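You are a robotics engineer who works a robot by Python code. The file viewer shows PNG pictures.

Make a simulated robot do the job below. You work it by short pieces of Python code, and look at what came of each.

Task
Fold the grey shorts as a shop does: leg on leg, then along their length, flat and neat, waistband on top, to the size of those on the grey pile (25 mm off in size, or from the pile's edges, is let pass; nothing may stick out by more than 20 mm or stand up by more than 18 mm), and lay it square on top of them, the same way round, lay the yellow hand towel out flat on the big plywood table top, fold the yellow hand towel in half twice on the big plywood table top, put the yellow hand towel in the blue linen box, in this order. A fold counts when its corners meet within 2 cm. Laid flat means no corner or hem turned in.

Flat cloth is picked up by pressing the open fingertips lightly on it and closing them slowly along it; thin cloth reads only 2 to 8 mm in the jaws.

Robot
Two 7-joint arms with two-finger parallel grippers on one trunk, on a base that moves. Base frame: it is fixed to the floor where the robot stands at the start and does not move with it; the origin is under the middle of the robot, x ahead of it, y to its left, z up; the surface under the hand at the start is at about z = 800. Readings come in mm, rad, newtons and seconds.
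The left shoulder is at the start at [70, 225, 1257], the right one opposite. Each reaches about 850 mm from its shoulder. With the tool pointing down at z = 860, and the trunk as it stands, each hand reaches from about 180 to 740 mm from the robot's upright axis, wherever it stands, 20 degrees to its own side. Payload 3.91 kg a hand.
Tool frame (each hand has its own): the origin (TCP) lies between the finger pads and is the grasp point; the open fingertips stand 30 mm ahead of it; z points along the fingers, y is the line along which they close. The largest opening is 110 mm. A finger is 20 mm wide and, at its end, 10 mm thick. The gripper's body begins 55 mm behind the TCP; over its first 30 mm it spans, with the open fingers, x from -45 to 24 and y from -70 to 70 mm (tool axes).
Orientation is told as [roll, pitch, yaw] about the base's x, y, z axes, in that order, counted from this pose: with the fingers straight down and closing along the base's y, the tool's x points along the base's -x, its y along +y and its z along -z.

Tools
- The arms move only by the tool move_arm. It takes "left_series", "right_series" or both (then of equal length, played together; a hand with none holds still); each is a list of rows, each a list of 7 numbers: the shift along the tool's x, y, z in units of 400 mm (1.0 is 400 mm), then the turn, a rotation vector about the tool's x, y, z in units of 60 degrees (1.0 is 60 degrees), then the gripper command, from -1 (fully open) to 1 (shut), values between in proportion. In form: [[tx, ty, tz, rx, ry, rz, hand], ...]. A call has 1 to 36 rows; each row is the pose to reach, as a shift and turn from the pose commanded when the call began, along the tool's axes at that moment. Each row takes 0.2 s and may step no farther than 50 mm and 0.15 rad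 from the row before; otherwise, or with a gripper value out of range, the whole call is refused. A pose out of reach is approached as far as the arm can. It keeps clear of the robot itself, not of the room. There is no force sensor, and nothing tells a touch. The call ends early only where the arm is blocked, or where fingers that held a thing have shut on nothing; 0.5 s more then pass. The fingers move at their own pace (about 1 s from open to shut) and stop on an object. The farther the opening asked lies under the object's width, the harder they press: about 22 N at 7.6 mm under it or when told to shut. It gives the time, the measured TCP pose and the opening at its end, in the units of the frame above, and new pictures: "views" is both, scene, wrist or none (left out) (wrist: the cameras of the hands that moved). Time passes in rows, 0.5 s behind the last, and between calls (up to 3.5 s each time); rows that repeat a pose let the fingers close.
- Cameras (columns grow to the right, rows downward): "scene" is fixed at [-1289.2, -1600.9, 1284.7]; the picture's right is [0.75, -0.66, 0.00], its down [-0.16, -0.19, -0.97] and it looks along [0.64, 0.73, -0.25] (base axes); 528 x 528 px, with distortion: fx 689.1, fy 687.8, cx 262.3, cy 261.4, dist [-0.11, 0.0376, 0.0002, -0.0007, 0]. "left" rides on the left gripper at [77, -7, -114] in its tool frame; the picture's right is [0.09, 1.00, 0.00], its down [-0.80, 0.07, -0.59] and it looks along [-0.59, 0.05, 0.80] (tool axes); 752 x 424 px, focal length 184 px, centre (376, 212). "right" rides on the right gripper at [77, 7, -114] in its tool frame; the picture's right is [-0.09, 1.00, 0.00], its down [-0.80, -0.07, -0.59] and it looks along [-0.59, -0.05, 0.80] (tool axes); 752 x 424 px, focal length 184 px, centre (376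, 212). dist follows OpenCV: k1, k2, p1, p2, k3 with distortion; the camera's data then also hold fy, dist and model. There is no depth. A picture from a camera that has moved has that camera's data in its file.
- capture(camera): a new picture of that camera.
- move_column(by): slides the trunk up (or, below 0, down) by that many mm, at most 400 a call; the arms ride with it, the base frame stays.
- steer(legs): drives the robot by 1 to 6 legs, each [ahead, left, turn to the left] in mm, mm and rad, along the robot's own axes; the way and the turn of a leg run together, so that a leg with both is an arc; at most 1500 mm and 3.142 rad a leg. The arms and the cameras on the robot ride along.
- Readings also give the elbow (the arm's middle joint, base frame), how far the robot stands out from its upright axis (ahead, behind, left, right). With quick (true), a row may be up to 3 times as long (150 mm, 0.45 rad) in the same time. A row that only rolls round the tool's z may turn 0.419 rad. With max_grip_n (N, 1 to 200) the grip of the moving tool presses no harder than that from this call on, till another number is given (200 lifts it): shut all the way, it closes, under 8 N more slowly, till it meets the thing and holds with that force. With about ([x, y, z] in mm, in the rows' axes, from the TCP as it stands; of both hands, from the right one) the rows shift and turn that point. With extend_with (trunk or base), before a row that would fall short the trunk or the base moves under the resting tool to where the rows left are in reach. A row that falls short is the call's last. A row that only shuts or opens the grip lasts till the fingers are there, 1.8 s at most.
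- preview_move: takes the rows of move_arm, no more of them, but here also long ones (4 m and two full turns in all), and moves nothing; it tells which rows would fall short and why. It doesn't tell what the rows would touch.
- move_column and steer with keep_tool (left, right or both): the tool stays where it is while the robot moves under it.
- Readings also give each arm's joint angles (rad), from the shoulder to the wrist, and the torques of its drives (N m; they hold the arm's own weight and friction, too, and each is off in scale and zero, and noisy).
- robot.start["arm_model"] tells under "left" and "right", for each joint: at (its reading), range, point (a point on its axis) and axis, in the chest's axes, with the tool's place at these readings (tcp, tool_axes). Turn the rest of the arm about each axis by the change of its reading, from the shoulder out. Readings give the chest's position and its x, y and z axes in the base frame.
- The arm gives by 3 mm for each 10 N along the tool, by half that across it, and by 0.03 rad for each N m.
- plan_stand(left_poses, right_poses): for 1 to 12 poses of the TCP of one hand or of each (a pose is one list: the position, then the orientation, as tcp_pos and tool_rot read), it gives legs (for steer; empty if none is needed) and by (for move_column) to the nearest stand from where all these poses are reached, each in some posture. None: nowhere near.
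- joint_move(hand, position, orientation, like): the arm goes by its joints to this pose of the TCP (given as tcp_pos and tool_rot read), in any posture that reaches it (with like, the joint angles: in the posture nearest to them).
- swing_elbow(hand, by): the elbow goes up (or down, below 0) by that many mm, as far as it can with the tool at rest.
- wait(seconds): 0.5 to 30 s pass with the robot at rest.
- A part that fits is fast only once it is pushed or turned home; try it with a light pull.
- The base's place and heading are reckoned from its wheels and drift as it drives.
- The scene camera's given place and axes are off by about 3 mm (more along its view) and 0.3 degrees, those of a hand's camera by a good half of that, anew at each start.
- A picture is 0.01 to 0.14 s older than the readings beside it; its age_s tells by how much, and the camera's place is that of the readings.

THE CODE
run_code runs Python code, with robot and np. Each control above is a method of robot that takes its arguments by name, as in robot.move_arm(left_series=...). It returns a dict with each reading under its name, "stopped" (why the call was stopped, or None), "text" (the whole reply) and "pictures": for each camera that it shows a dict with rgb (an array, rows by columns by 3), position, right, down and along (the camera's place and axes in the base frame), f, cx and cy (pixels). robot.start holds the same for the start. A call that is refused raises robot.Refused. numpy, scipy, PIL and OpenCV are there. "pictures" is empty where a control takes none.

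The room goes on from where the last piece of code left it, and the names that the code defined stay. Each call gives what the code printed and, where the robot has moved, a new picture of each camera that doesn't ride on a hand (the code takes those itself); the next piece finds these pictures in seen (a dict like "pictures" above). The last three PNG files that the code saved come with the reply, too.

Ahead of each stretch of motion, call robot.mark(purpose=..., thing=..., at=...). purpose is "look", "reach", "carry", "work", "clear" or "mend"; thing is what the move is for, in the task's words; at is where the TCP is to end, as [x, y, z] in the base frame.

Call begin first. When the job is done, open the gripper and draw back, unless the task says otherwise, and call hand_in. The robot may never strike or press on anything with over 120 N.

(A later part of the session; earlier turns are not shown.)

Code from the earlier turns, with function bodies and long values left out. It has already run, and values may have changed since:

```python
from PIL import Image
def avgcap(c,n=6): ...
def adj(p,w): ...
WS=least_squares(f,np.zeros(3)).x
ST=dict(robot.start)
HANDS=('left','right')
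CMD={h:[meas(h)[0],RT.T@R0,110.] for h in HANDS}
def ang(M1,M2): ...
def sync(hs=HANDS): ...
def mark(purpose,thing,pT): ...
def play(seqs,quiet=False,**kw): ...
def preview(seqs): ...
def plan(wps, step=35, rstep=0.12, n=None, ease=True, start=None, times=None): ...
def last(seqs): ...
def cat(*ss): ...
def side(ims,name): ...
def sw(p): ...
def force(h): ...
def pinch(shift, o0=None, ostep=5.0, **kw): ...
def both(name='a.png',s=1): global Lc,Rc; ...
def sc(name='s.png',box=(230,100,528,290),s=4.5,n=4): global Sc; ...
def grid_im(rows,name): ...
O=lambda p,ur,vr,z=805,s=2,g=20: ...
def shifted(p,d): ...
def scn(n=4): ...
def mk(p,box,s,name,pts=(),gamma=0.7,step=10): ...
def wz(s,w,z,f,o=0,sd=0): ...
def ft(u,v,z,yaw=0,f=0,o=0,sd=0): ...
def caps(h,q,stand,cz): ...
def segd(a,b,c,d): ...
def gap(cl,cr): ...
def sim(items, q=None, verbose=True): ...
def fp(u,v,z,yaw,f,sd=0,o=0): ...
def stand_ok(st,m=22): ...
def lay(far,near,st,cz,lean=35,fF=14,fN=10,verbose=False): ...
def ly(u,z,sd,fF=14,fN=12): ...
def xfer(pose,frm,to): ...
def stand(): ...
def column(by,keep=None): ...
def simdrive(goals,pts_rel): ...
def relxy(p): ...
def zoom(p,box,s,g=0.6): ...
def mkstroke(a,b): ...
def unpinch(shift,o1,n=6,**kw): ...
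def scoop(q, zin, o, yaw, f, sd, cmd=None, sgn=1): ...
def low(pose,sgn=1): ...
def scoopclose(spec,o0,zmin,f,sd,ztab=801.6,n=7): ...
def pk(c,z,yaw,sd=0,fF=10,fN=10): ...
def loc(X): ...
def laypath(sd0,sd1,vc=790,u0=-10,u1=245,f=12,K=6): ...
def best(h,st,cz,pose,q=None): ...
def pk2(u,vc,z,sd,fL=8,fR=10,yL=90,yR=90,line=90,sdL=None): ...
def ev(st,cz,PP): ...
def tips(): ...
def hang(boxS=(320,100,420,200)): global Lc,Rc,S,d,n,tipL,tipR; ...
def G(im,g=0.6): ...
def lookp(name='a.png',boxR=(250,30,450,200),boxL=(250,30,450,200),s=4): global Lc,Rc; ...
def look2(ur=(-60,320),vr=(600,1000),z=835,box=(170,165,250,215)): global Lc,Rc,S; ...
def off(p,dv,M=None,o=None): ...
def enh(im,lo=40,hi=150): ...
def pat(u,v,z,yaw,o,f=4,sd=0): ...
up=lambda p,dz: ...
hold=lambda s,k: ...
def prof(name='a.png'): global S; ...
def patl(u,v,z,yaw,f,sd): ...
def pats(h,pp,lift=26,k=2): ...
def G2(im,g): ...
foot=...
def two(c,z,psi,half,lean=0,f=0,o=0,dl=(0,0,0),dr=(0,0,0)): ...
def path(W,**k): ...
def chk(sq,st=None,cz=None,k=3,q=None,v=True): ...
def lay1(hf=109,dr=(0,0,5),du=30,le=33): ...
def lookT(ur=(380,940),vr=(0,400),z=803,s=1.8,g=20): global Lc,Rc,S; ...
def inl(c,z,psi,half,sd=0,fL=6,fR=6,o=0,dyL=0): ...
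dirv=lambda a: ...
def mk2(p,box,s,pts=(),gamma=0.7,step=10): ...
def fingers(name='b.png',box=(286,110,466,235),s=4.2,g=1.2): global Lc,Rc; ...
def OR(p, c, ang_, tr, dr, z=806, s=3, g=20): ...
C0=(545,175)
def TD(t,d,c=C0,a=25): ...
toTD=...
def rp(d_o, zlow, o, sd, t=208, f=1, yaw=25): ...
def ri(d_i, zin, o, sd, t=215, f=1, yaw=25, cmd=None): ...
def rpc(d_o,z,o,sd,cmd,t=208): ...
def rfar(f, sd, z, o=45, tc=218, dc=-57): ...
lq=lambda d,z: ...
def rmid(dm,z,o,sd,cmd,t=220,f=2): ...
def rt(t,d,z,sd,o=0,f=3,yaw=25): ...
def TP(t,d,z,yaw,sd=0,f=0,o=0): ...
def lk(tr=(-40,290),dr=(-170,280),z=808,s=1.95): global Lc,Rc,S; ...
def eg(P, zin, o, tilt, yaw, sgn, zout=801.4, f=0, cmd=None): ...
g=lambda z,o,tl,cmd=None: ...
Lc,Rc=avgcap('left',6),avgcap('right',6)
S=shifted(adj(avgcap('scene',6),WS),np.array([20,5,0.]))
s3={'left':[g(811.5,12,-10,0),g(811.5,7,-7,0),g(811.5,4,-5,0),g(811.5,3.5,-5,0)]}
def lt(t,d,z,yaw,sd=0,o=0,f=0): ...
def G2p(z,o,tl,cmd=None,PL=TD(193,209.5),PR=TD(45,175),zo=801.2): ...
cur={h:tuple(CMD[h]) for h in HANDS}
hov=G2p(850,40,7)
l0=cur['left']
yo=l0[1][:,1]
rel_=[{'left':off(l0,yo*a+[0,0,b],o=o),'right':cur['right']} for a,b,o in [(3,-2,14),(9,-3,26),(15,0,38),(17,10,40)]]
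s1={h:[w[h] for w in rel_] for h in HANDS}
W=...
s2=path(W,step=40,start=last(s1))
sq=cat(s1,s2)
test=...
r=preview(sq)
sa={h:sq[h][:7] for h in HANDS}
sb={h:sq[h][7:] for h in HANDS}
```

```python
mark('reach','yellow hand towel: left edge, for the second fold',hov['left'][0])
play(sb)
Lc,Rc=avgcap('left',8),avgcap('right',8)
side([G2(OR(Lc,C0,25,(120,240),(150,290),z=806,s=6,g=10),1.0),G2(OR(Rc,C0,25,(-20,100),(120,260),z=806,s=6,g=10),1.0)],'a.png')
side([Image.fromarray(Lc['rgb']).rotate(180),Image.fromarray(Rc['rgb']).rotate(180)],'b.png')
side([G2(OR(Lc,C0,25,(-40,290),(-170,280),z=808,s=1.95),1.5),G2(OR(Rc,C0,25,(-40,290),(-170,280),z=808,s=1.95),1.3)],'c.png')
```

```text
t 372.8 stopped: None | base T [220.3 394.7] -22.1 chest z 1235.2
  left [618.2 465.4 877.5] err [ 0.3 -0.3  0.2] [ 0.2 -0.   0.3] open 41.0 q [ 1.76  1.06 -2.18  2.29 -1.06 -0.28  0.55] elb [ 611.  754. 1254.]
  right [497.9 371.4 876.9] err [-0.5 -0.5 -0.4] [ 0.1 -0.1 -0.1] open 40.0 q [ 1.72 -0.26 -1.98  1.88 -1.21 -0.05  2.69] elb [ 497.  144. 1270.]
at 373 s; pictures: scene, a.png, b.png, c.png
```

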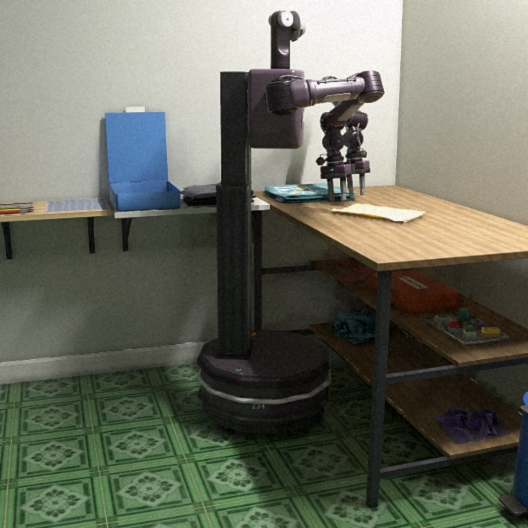

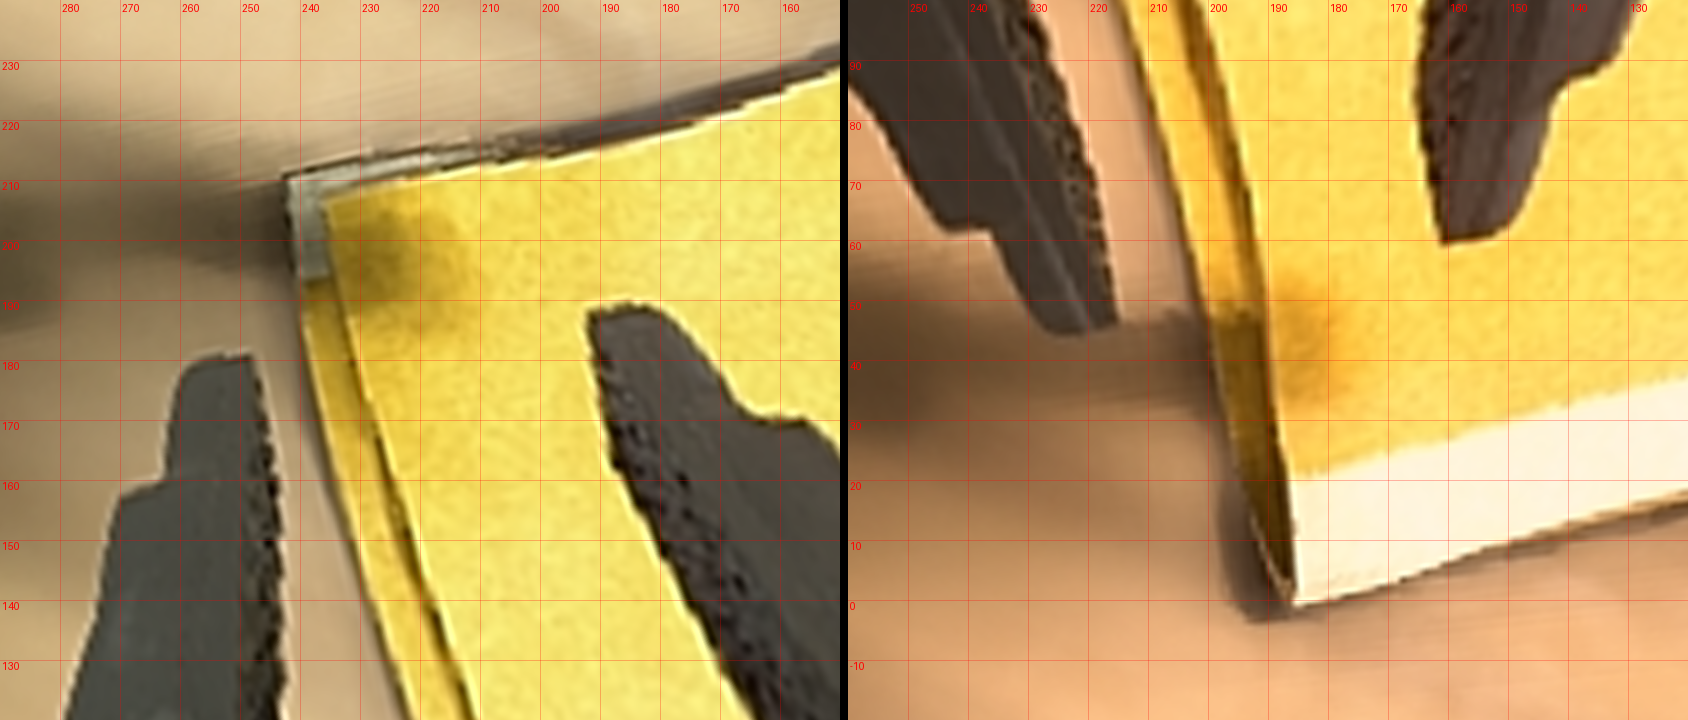

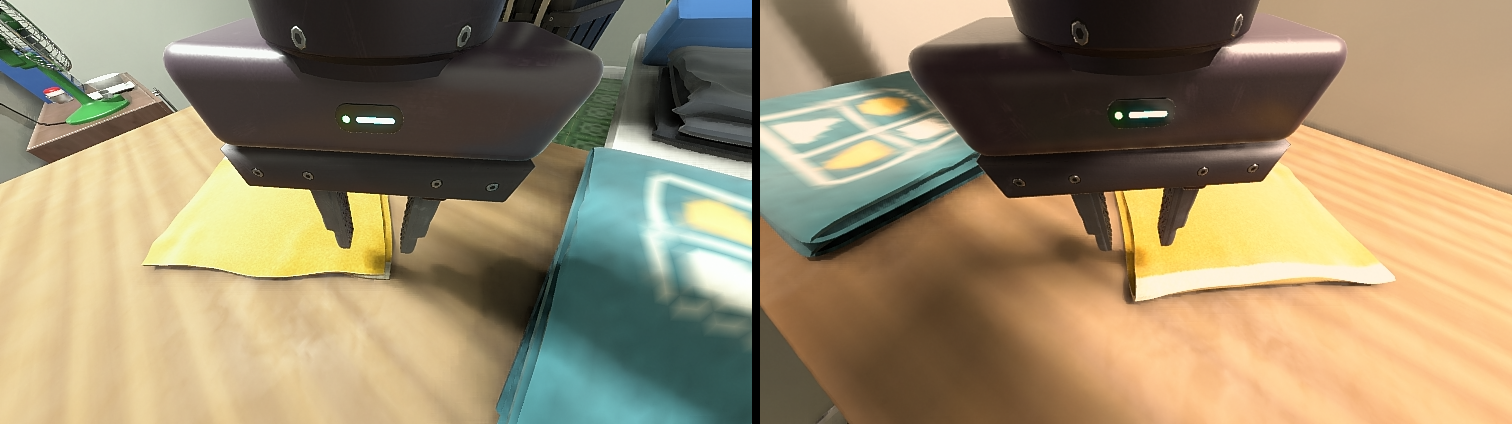

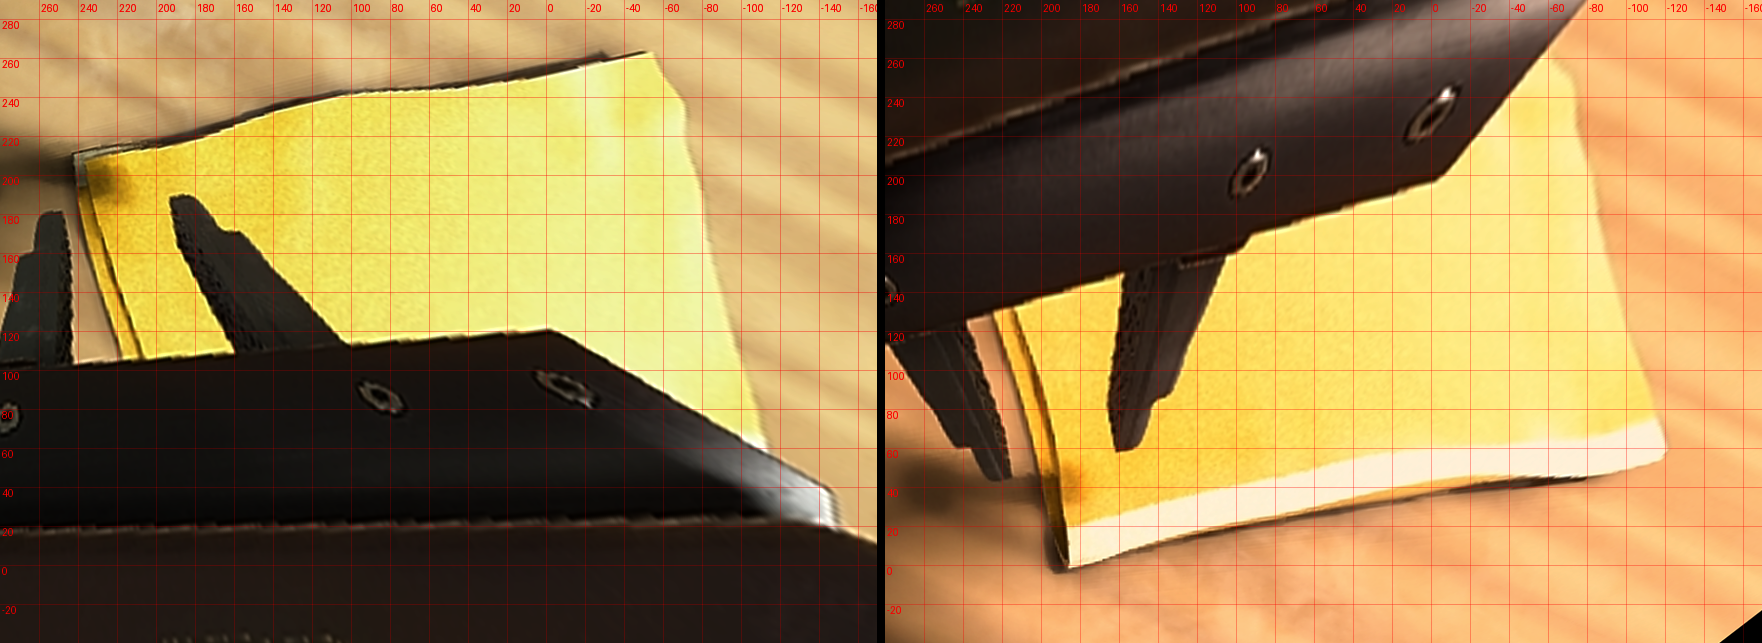

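```python
nI=dirv(306)
ELf,ERf=TD(188,240),TD(38,199.5)
PLf,PRf=ELf+29.5*nI,ERf+30.5*nI
def G2p(z,o,tl,cmd=None,zo=800.9):
    return {'left':eg(PLf,z,o,tl,216,1,zo,cmd=cmd),'right':eg(PRf,z,o,tl,36,-1,zo,cmd=cmd)}
sync()
s1=path([G2p(822,40,7),G2p(807,40,7)],step=20,times=[2,2],n=5)
R_=[G2p(807,39,7.2,33),G2p(807,35,7.8,29),G2p(807,31,8.6,26),G2p(807,27.5,8.5,26),G2p(807,26,2,23),G2p(807,24.5,-4,20),G2p(807,21.5,-10,17),G2p(807,18.5,-13,17),G2p(807,17,-13,17)]
s2={h:[w[h] for w in R_] for h in HANDS}
sq=cat(s1,s2); r=preview(sq); assert 'every row' in r['text']
for p in s2['left']: print([(np.round((x[:2]-ELf)@nI,1).item(),x[2].round(1).item()) for x in foot(p)[4:]])
mark('reach','yellow hand towel: left edge, for the second fold',sq['left'][-1][0])
play(sq)
def fg(box=(316,130,436,215),s=7.4,g=1.0):
    global Lc,Rc,S
    Lc,Rc=avgcap('left',6),avgcap('right',6)
    side([mk2(Lc,box,s,gamma=g).rotate(180),mk2(Rc,box,s,gamma=g).rotate(180)],'b.png')
    S=shifted(adj(avgcap('scene',6),WS),np.array([20,5,0.])); mk(S,(305,185,485,240),8,'c.png',gamma=1.6)
fg()
```

```text
preview: every row is in reach
[(-16.1, 801.3), (-6.2, 802.5), (26.5, 806.7), (36.4, 807.9)]
[(-12.1, 801.3), (-2.2, 802.7), (26.5, 806.6), (36.4, 808.0)]
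[(-8.6, 801.3), (1.3, 802.8), (27.0, 806.7), (36.9, 808.2)]
[(-6.8, 801.6), (3.0, 803.0), (28.8, 806.9), (38.6, 808.4)]
[(-5.0, 805.8), (5.0, 806.1), (28.0, 806.9), (38.0, 807.3)]
[(-2.7, 809.9), (7.3, 809.2), (27.3, 807.9), (37.2, 807.2)]
[(0.7, 813.8), (10.5, 812.1), (27.3, 809.1), (37.1, 807.4)]
[(2.5, 815.5), (12.2, 813.2), (28.8, 809.4), (38.5, 807.2)]
[(3.2, 815.3), (12.9, 813.1), (29.5, 809.2), (39.2, 807.0)]
t 376.6 stopped: None | base T [220.3 394.7] -22.1 chest z 1235.7
  left [630.2 449.9 840.6] err [-0.2  0.6  0.2] [-0.2 -0.2 -0.2] open 16.3 q [ 1.6   0.71 -2.08  1.92 -1.28 -0.02  0.63] elb [ 658.  656. 1233.]
  right [512.8 349.1 841.1] err [0.6 0.7 0.7] [-0.1  0.3  0.1] open 16.4 q [ 1.54  0.06 -2.    1.8  -1.01  0.04  2.28] elb [ 478.   50. 1218.]
at 377 s; pictures: scene, b.png, c.png
```

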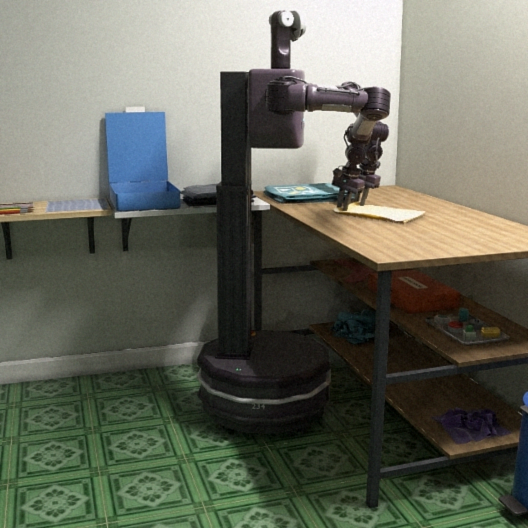

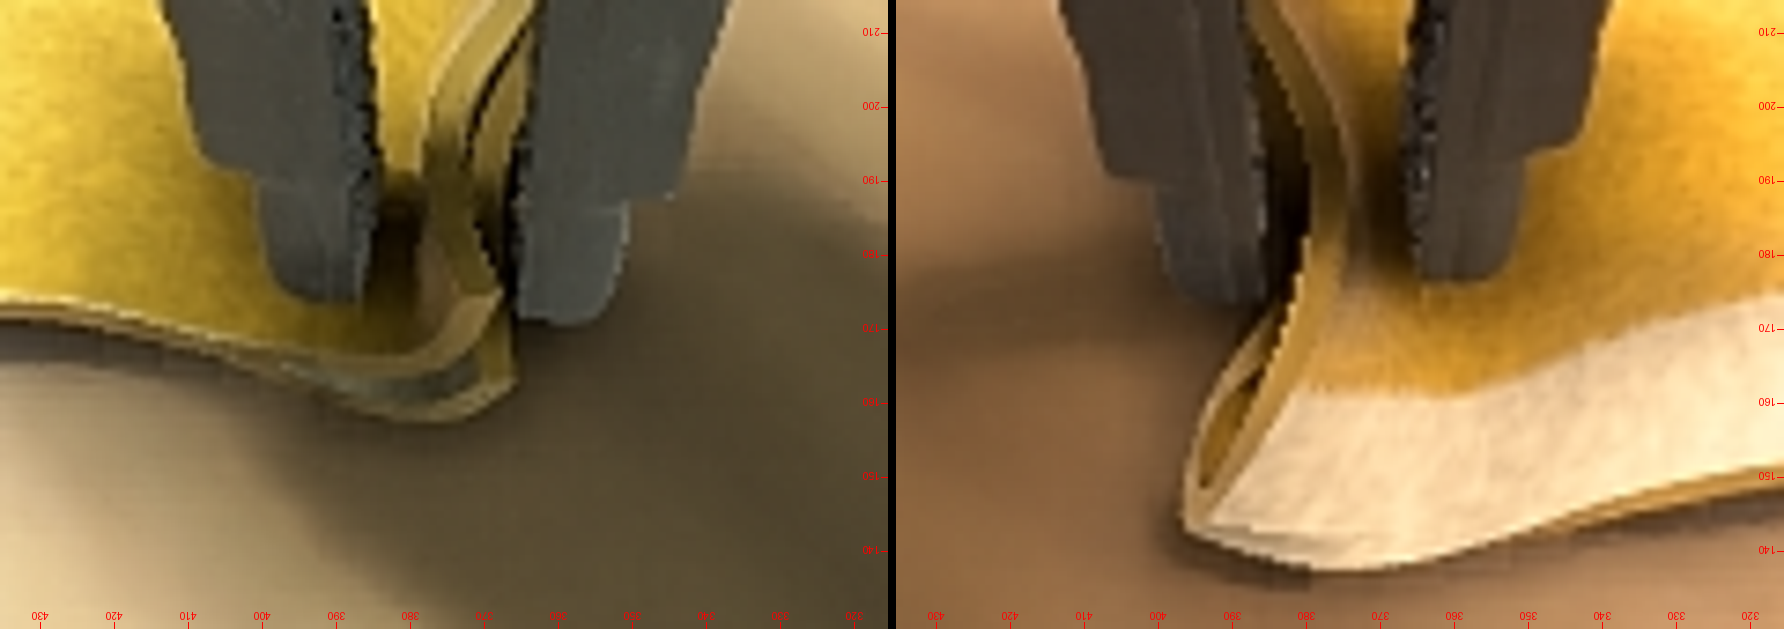

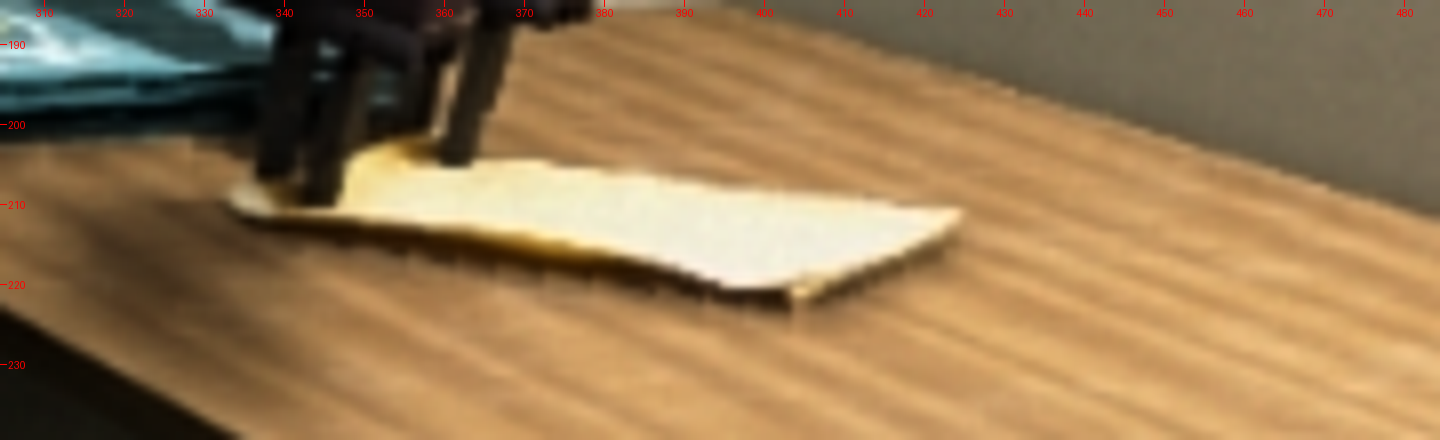

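```python
R_=[G2p(807,15,-10,0),G2p(807,11,-7,0),G2p(807,8,-5,0),G2p(807,7.5,-5,0)]
play({h:[w[h] for w in R_] for h in HANDS})
fg()
side([G2(OR(Lc,C0,25,(-40,290),(-170,280),z=808,s=1.95),1.5),G2(OR(Rc,C0,25,(-40,290),(-170,280),z=808,s=1.95),1.3)],'a.png')
print([ (toTD(t[:2]).round(1),t[2].round(1)) for t in tips()])
```

```text
t 377.9 stopped: None | base T [220.3 394.7] -22.1 chest z 1235.8
  left [630.3 449.9 838.8] err [-0.3  0.9  0.7] [-0.4 -0.1 -0.2] open 4.6 q [ 1.6   0.82 -2.09  2.02 -1.18 -0.15  0.6 ] elb [ 647.  689. 1232.]
  right [512.2 349.6 839.5] err [-0.2  1.5  1.4] [-0.1  0.3  0.1] open 4.6 q [ 1.56 -0.03 -2.01  1.82 -1.08 -0.05  2.38] elb [ 487.   74. 1224.]
[(array([192.9, 214.7]), np.float64(808.2)), (array([ 43.1, 173.2]), np.float64(808.2))]
at 378 s; pictures: scene, b.png, c.png, a.png
```

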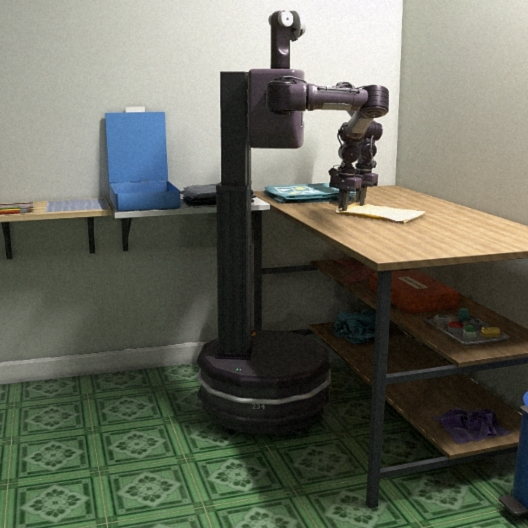

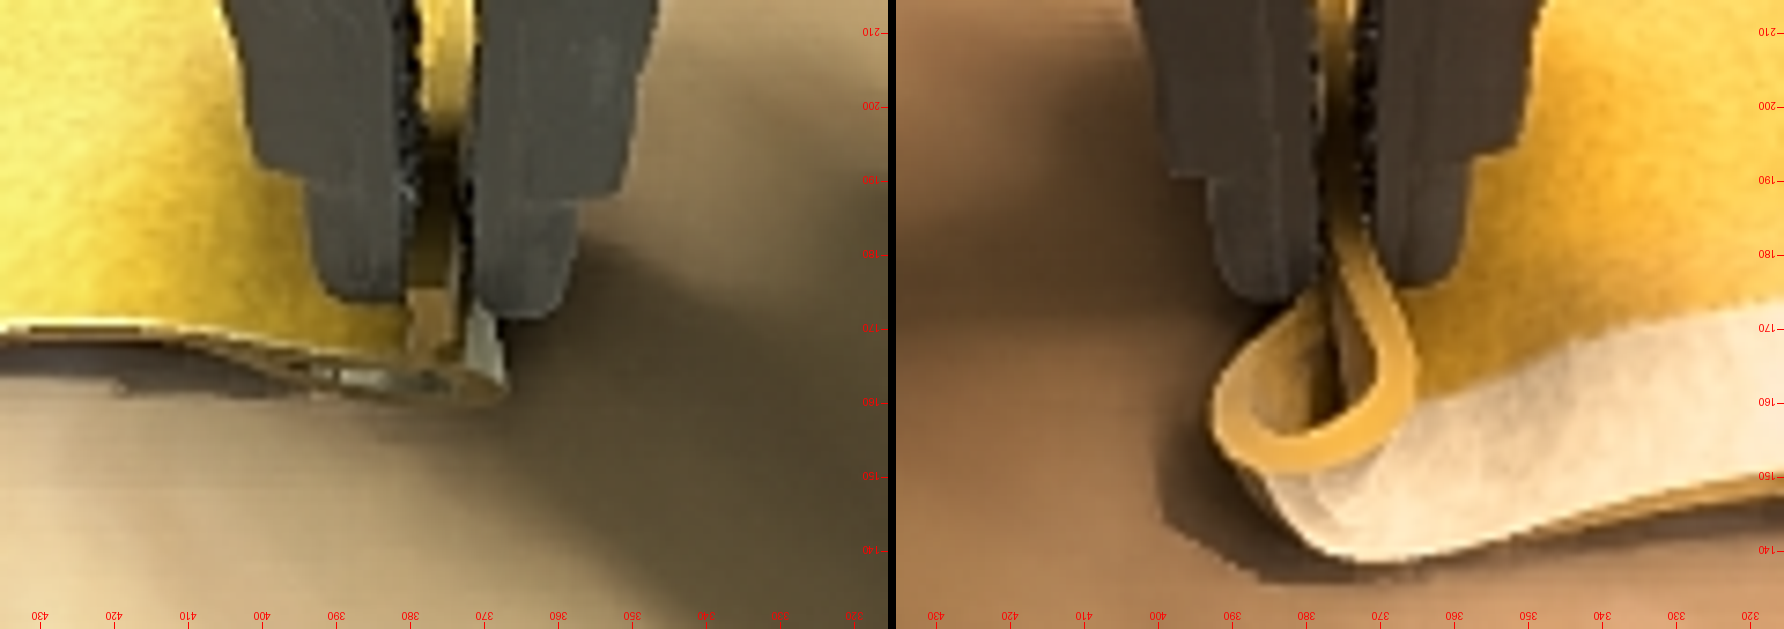

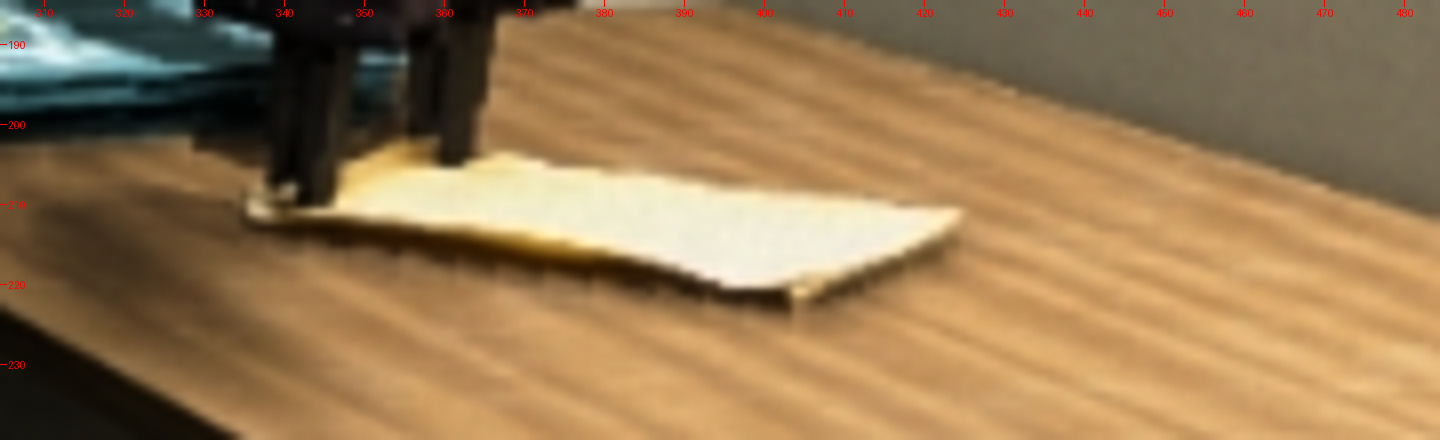

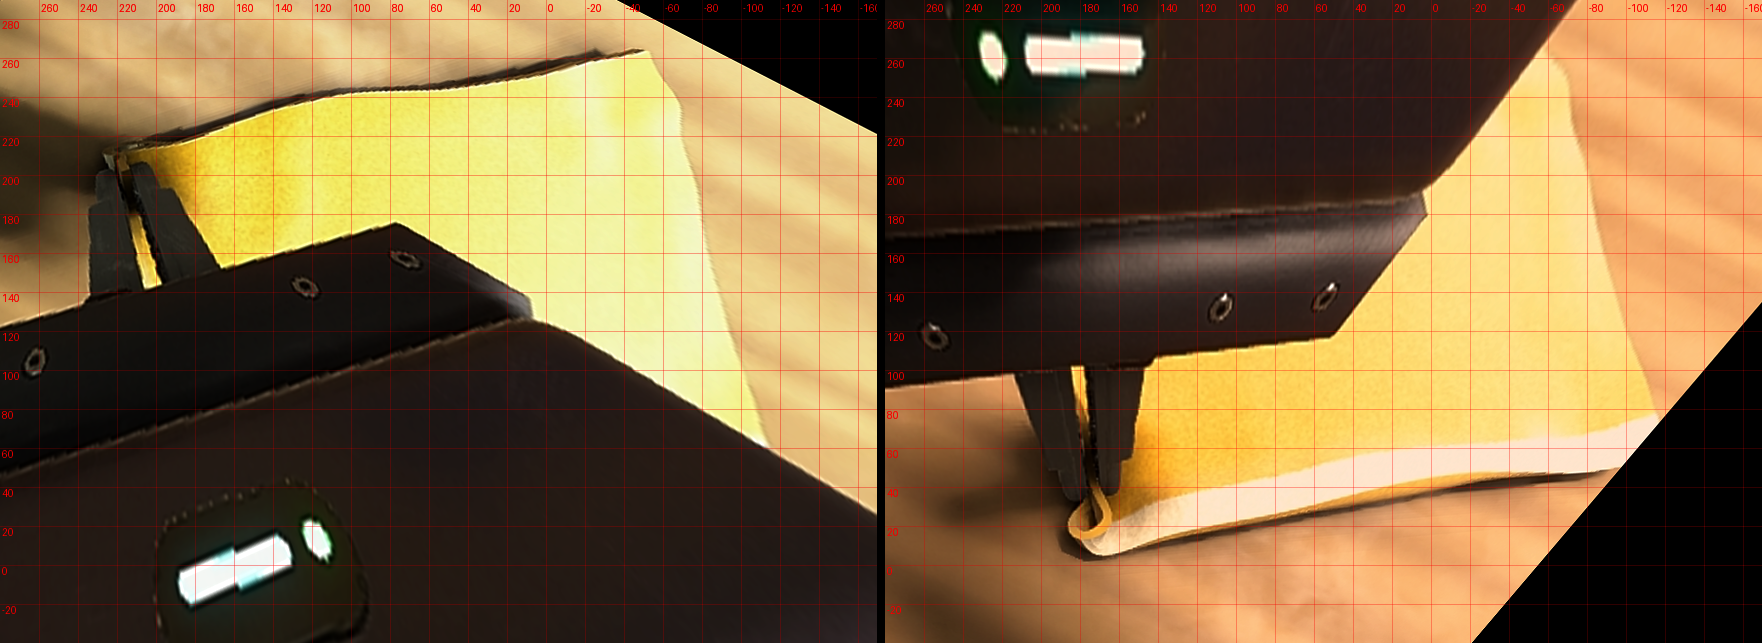

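```python
M0L,M0R=TD(192.9,214.7),TD(43.1,173.2); M1L,M1R=TD(235.8,-25.8),TD(84.7,-67.8)
def F2(x,z,tl,dl=(0,0),dr=(0,0),o=0):
    a=(x-27)/244.5; yaw=36+4*np.clip(a*2,0,1)
    pl=M0L+a*(M1L-M0L)+dl[0]*dirv(310)+dl[1]*dirv(40); pr=M0R+a*(M1R-M0R)+dr[0]*dirv(310)+dr[1]*dirv(40)
    return {'left':fp(*pl,z,yaw+180,0,tl,o),'right':fp(*pr,z,yaw,0,-tl,o)}
print(F2(27,808.2,-5)['left'][0],CMD['left'][0],np.degrees(ang(F2(27,808.2,-5)['left'][1],CMD['left'][1])),np.degrees(ang(F2(27,808.2,-5)['right'][1],CMD['right'][1])))
WW=[F2(33,820,-3),F2(55,845,2),F2(100,892,5),F2(148,924,0),F2(195,912,-8),F2(230,878,-13),F2(252,850,-15),F2(266,830,-15),F2(271.5,819,-14)]
full=path(WW,step=20); print(len(full['left'])); r=preview(full); print(chk(full,k=3,v=False)[:3])
assert 'every row' in r['text']
k=int(np.argmin([np.linalg.norm(p[0]-WW[2]['left'][0]) for p in full['left']]))+1; print(k)
mark('work','yellow hand towel: second fold',WW[-1]['left'][0])
play({h:full[h][:k] for h in HANDS})
fg(box=(286,70,466,215),s=4.9)
side([Image.fromarray(Lc['rgb']).rotate(180),Image.fromarray(Rc['rgb']).rotate(180)],'a.png')
```

```text
[630.62749713 448.99203026 838.08584094] [630.63820483 449.0070556  838.08423241] 0.0 0.0
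21
preview: every row is in reach
(np.float64(0.0), 3, 226)
7
t 380.5 stopped: None | base T [220.3 394.7] -22.1 chest z 1237.5
  left [665.5 398.3 916.2] err [-0.  -0.8  0.3] [-0.3 -0.  -0.5] open 4.6 q [ 1.74  0.83 -1.97  2.07 -1.21 -0.09  0.69] elb [ 646.  690. 1266.]
  right [547.7 297.5 915.6] err [ 0.7 -0.4 -0.3] [-0.2  0.2  0. ] open 4.6 q [ 1.77  0.04 -1.93  1.92 -1.23  0.02  2.38] elb [ 477.   57. 1291.]
at 381 s; pictures: scene, b.png, c.png, a.png
```

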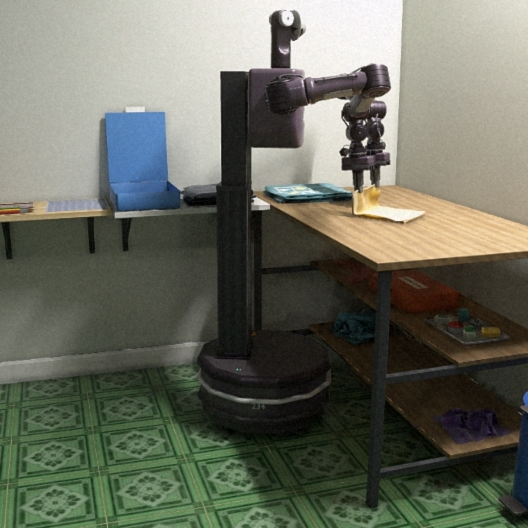

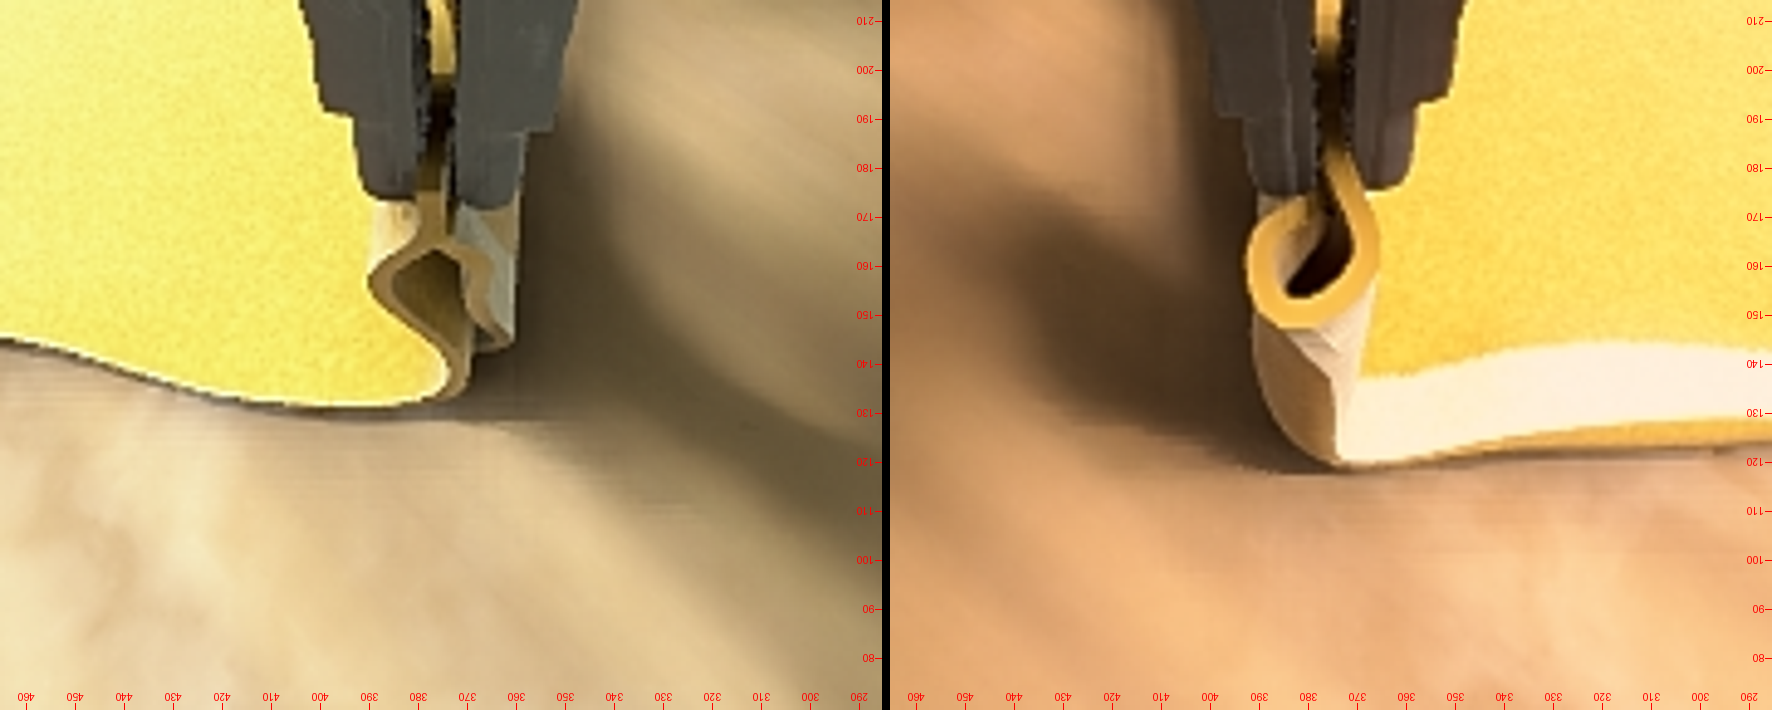

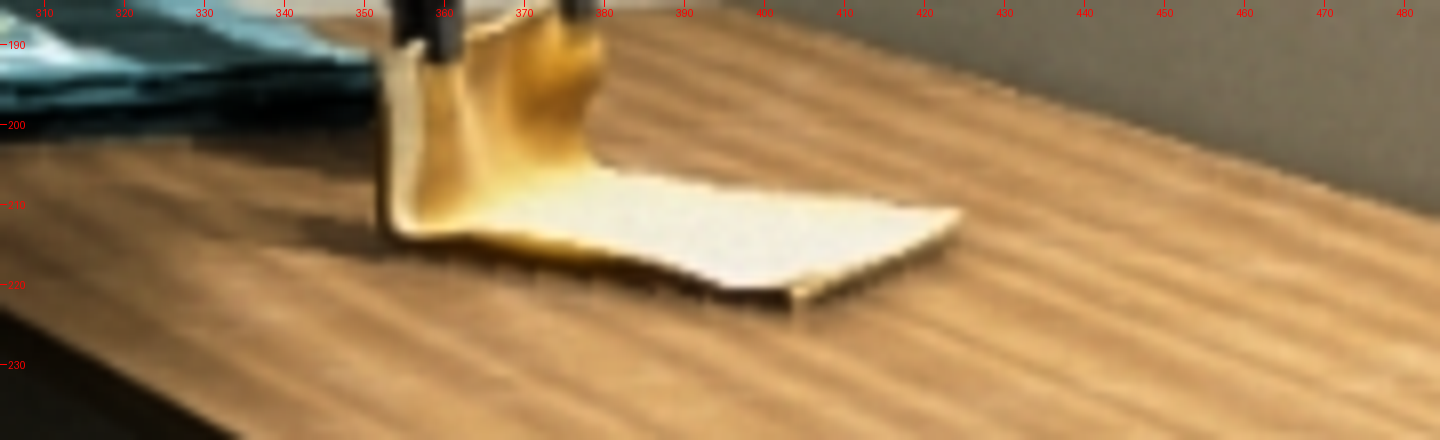

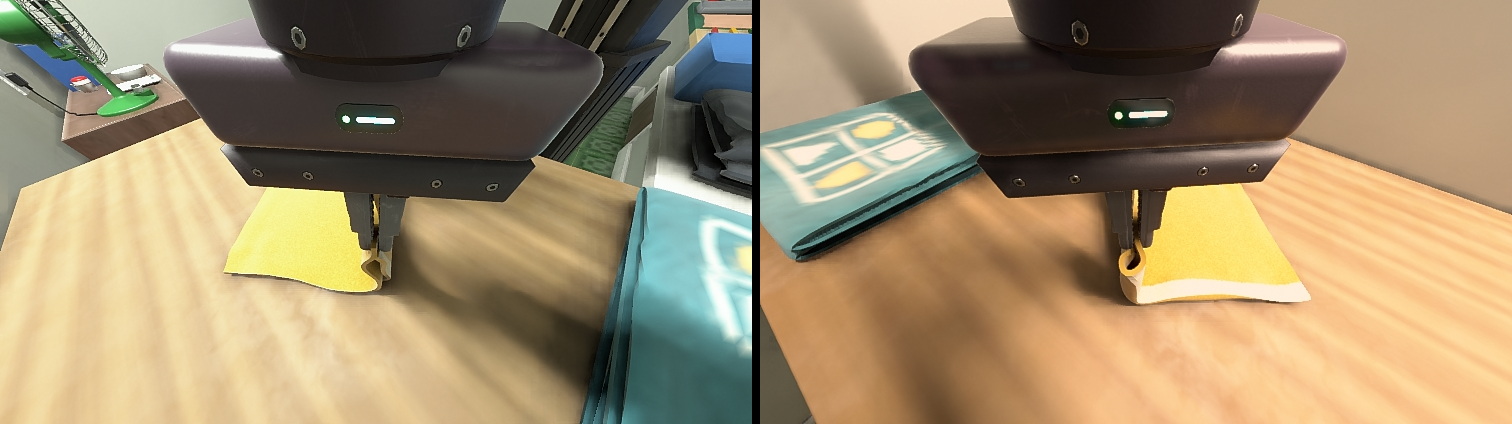

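```python
def F2(x,z,tl,dl=(0,0),dr=(0,0),o=0,f=0):
    a=(x-27)/244.5; yaw=36+4*np.clip(a*2,0,1)
    pl=M0L+a*(M1L-M0L)+dl[0]*dirv(310)+dl[1]*dirv(40); pr=M0R+a*(M1R-M0R)+dr[0]*dirv(310)+dr[1]*dirv(40)
    return {'left':fp(*pl,z,yaw+180,f,tl,o),'right':fp(*pr,z,yaw,f,-tl,o)}
WW=[F2(146,926,1,f=1),F2(195,916,-5,f=2),F2(232,882,-9,f=3),F2(254,852,-10,f=3),F2(266,832,-10,f=3)]
sq=path(WW,step=18); print(len(sq['left'])); r=preview(sq); print(chk(sq,k=3)[:3])
assert 'every row' in r['text']
play(sq)
fg(box=(266,90,486,225),s=4.0)
side([G2(OR(Lc,C0,25,(10,290),(-150,130),z=809,s=3,g=10),1.3),G2(OR(Rc,C0,25,(10,290),(-150,130),z=809,s=3,g=10),1.2)],'a.png')
print([ (toTD(t[:2]).round(1),t[2].round(1)) for t in tips()])
```

```text
16
preview: every row is in reach
   l [ 1.9  0.8 -2.1  2.  -1.1  0.   0.7] 0.36 r [ 1.9 -0.  -2.   1.9 -1.1  0.1  2.4] 0.4 gap 57 wall 250
   l [ 2.   0.6 -2.2  1.9 -1.1  0.2  0.7] 0.36 r [ 2.   0.1 -2.1  1.9 -1.   0.2  2.3] 0.44 gap 59 wall 280
   l [ 1.9  0.4 -2.2  1.7 -1.1  0.3  0.7] 0.35 r [ 2.   0.2 -2.1  1.8 -1.   0.3  2.1] 0.44 gap 62 wall 338
   l [ 1.8  0.2 -2.2  1.3 -1.1  0.5  0.6] 0.32 r [ 1.8  0.3 -2.1  1.7 -1.   0.3  1.9] 0.44 gap 60 wall 344
   l [ 1.7  0.1 -2.3  1.  -1.2  0.6  0.5] 0.29 r [ 1.7  0.3 -2.1  1.5 -1.   0.3  1.7] 0.43 gap 53 wall 344
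   l [ 1.6 -0.1 -2.3  0.8 -1.2  0.6  0.4] 0.27 r [ 1.6  0.3 -2.1  1.4 -1.   0.3  1.6] 0.43 gap 47 wall 344
   l [ 1.6 -0.1 -2.3  0.8 -1.2  0.6  0.4] 0.27 r [ 1.6  0.3 -2.1  1.4 -1.   0.3  1.6] 0.43 gap 47 wall 344
(np.float64(0.27), 47, 250)
t 384.9 stopped: None | base T [220.3 394.7] -22.1 chest z 1232.1
  left [770.7 252.3 862.8] err [-0.3 -0.5  1.3] [-0.5  0.1 -0.2] open 4.6 q [ 1.61  0.   -2.19  0.86 -1.24  0.54  0.4 ] elb [ 640.  450. 1232.]
  right [650.4 149.6 861.7] err [1.  0.8 0.2] [-0.3 -0.1  0.1] open 4.6 q [ 1.68  0.32 -2.11  1.47 -1.01  0.32  1.66] elb [ 439.  -20. 1255.]
[(array([234.8, -20.4]), np.float64(832.0)), (array([ 83.8, -62.4]), np.float64(832.0))]
at 385 s; pictures: scene, b.png, c.png, a.png
```

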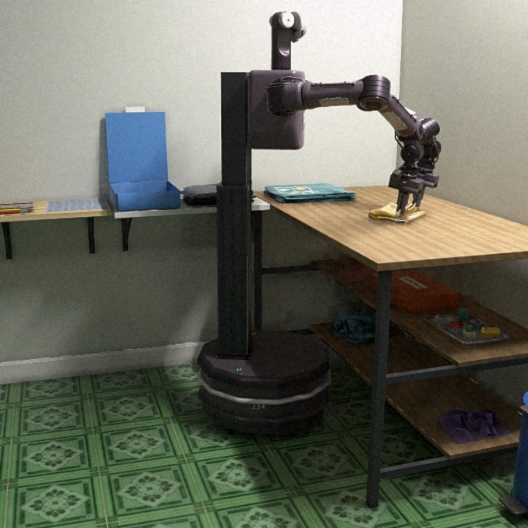

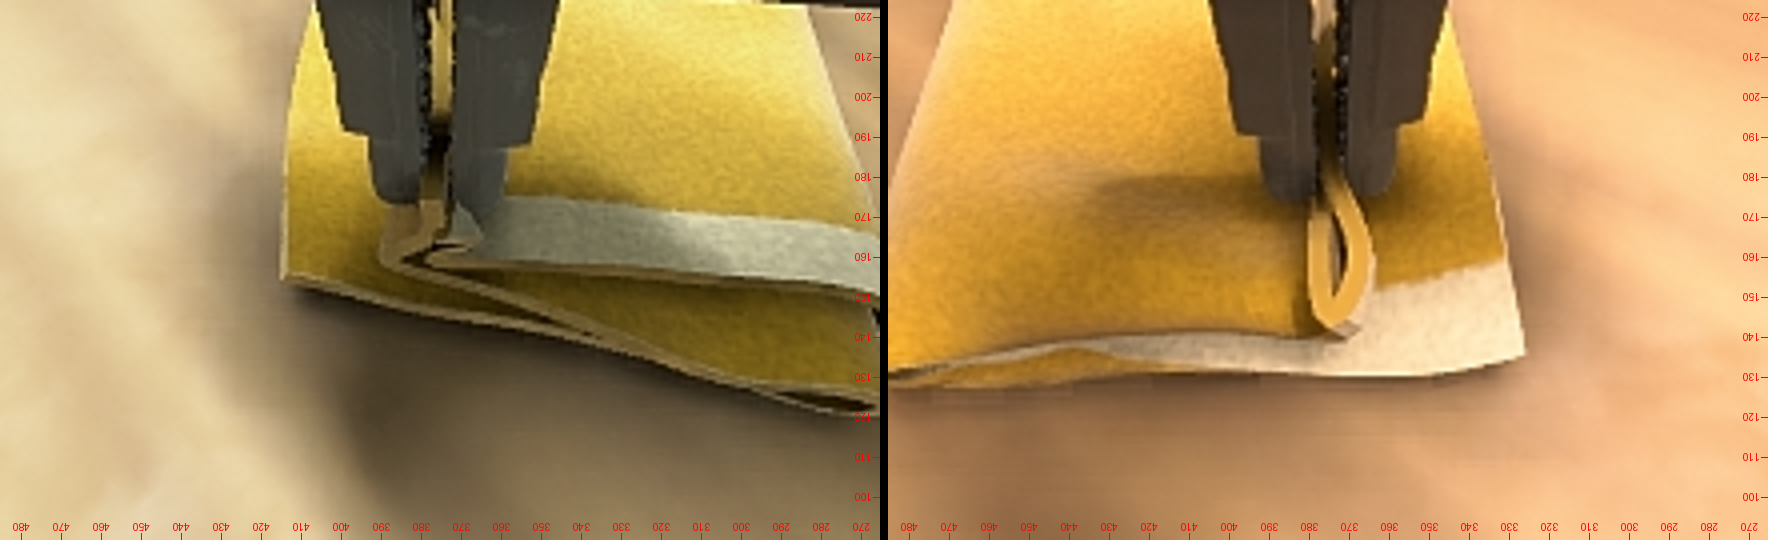

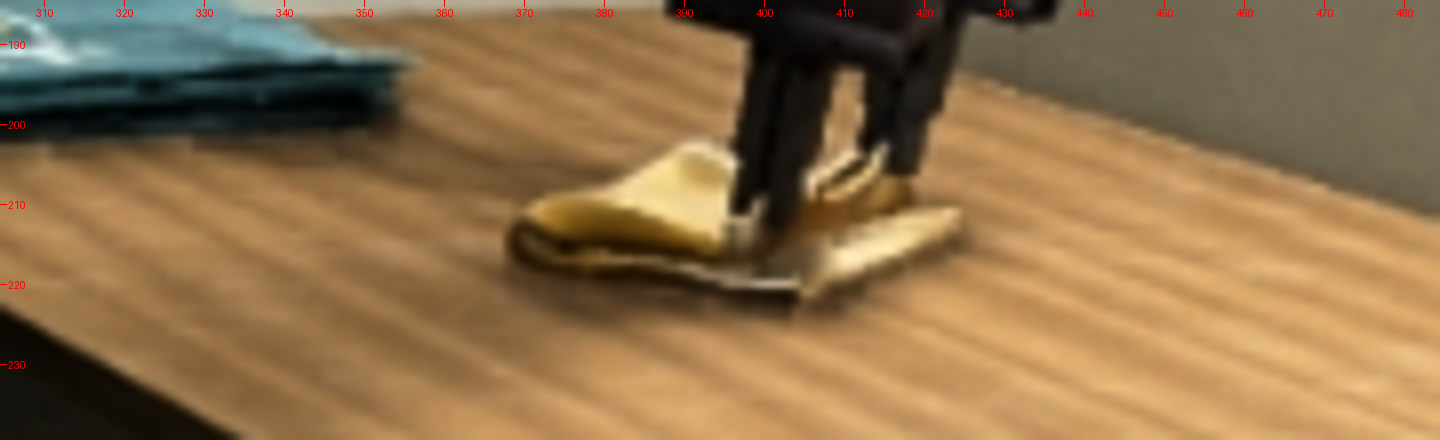

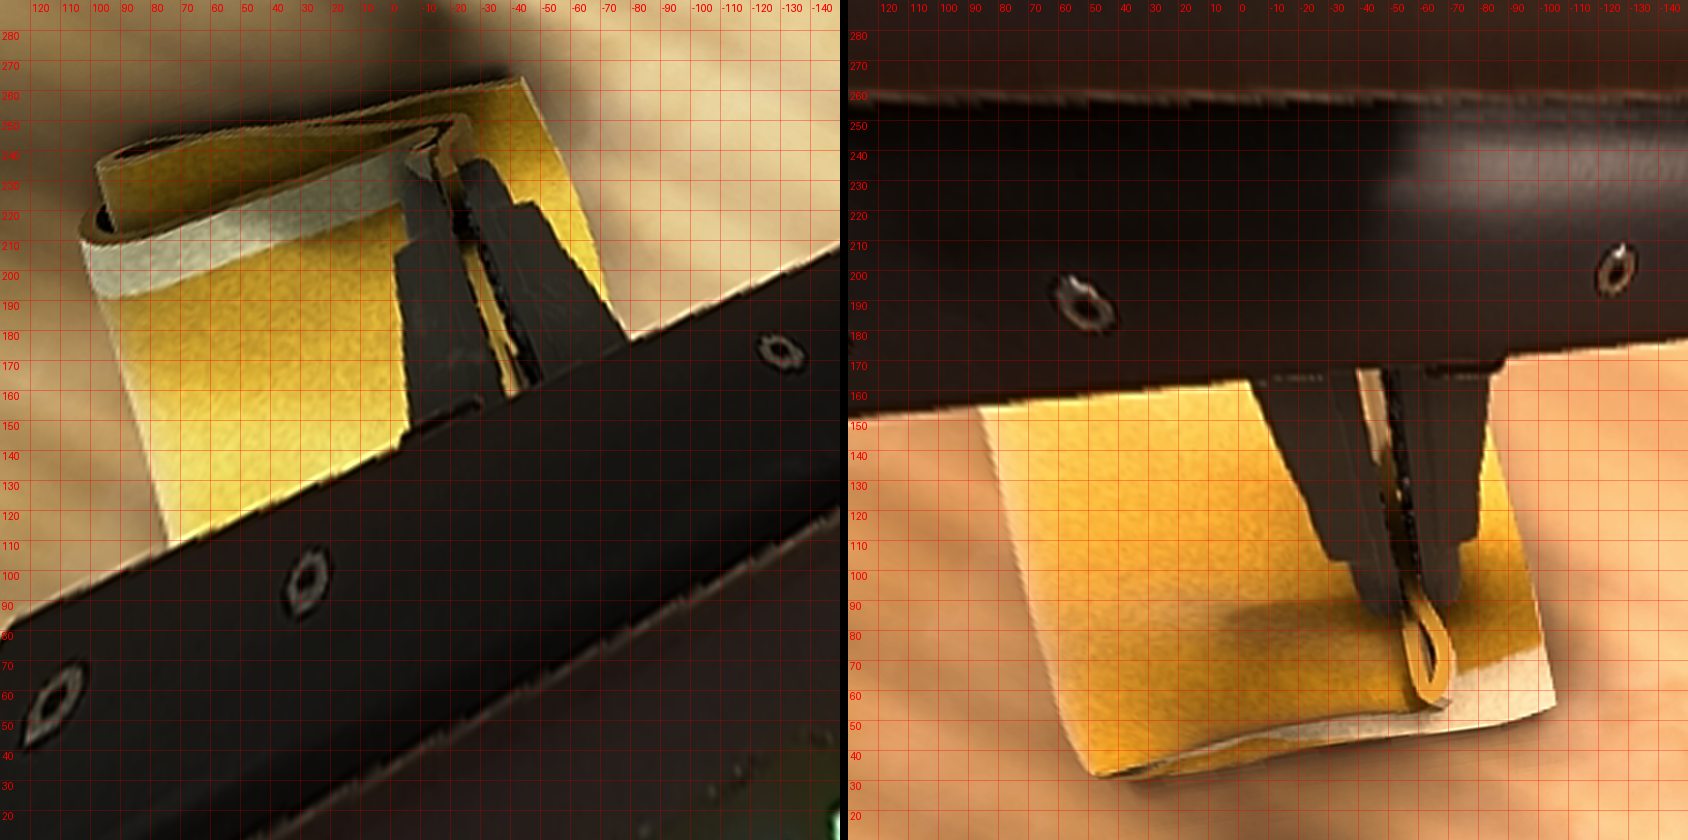

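```python
R_=[F2(269,828,-10,f=3),F2(272,824,-10,f=3),F2(275,824,-9,f=3,o=14),F2(281,824.5,-8,f=3,o=26),F2(288,825,-6,f=3,o=38),F2(294,826,-5,f=3,o=48),F2(297,829,-4,f=3,o=50)]
s1={h:[w[h] for w in R_] for h in HANDS}
s2=path([F2(297,850,-3,f=3,o=50),F2(280,895,0,f=3,o=50)],start=last(s1),step=25)
sq=cat(s1,s2); r=preview(sq); assert 'every row' in r['text']
mark('clear','yellow hand towel',sq['left'][-1][0])
play(sq)
fg(box=(266,70,506,225),s=3.7)
side([G2(OR(Lc,C0,25,(10,290),(-150,130),z=813,s=3,g=10),1.3),G2(OR(Rc,C0,25,(10,290),(-150,130),z=813,s=3,g=10),1.2)],'a.png')
```

```text
preview: every row is in reach
t 388.5 stopped: None | base T [220.3 394.7] -22.1 chest z 1231.9
  left [774.8 245.1 926.4] err [-0.9 -0.2  1.4] [-0.3  0.2 -0.3] open 51.1 q [ 1.74  0.21 -2.03  1.19 -1.2   0.36  0.52] elb [ 658.  508. 1274.]
  right [654.8 142.  925.3] err [0.7 0.7 0.3] [-0.1 -0.1  0.1] open 48.4 q [ 1.84  0.36 -2.07  1.64 -1.1   0.21  1.76] elb [ 425.  -26. 1299.]
at 388 s; pictures: scene, b.png, c.png, a.png
```

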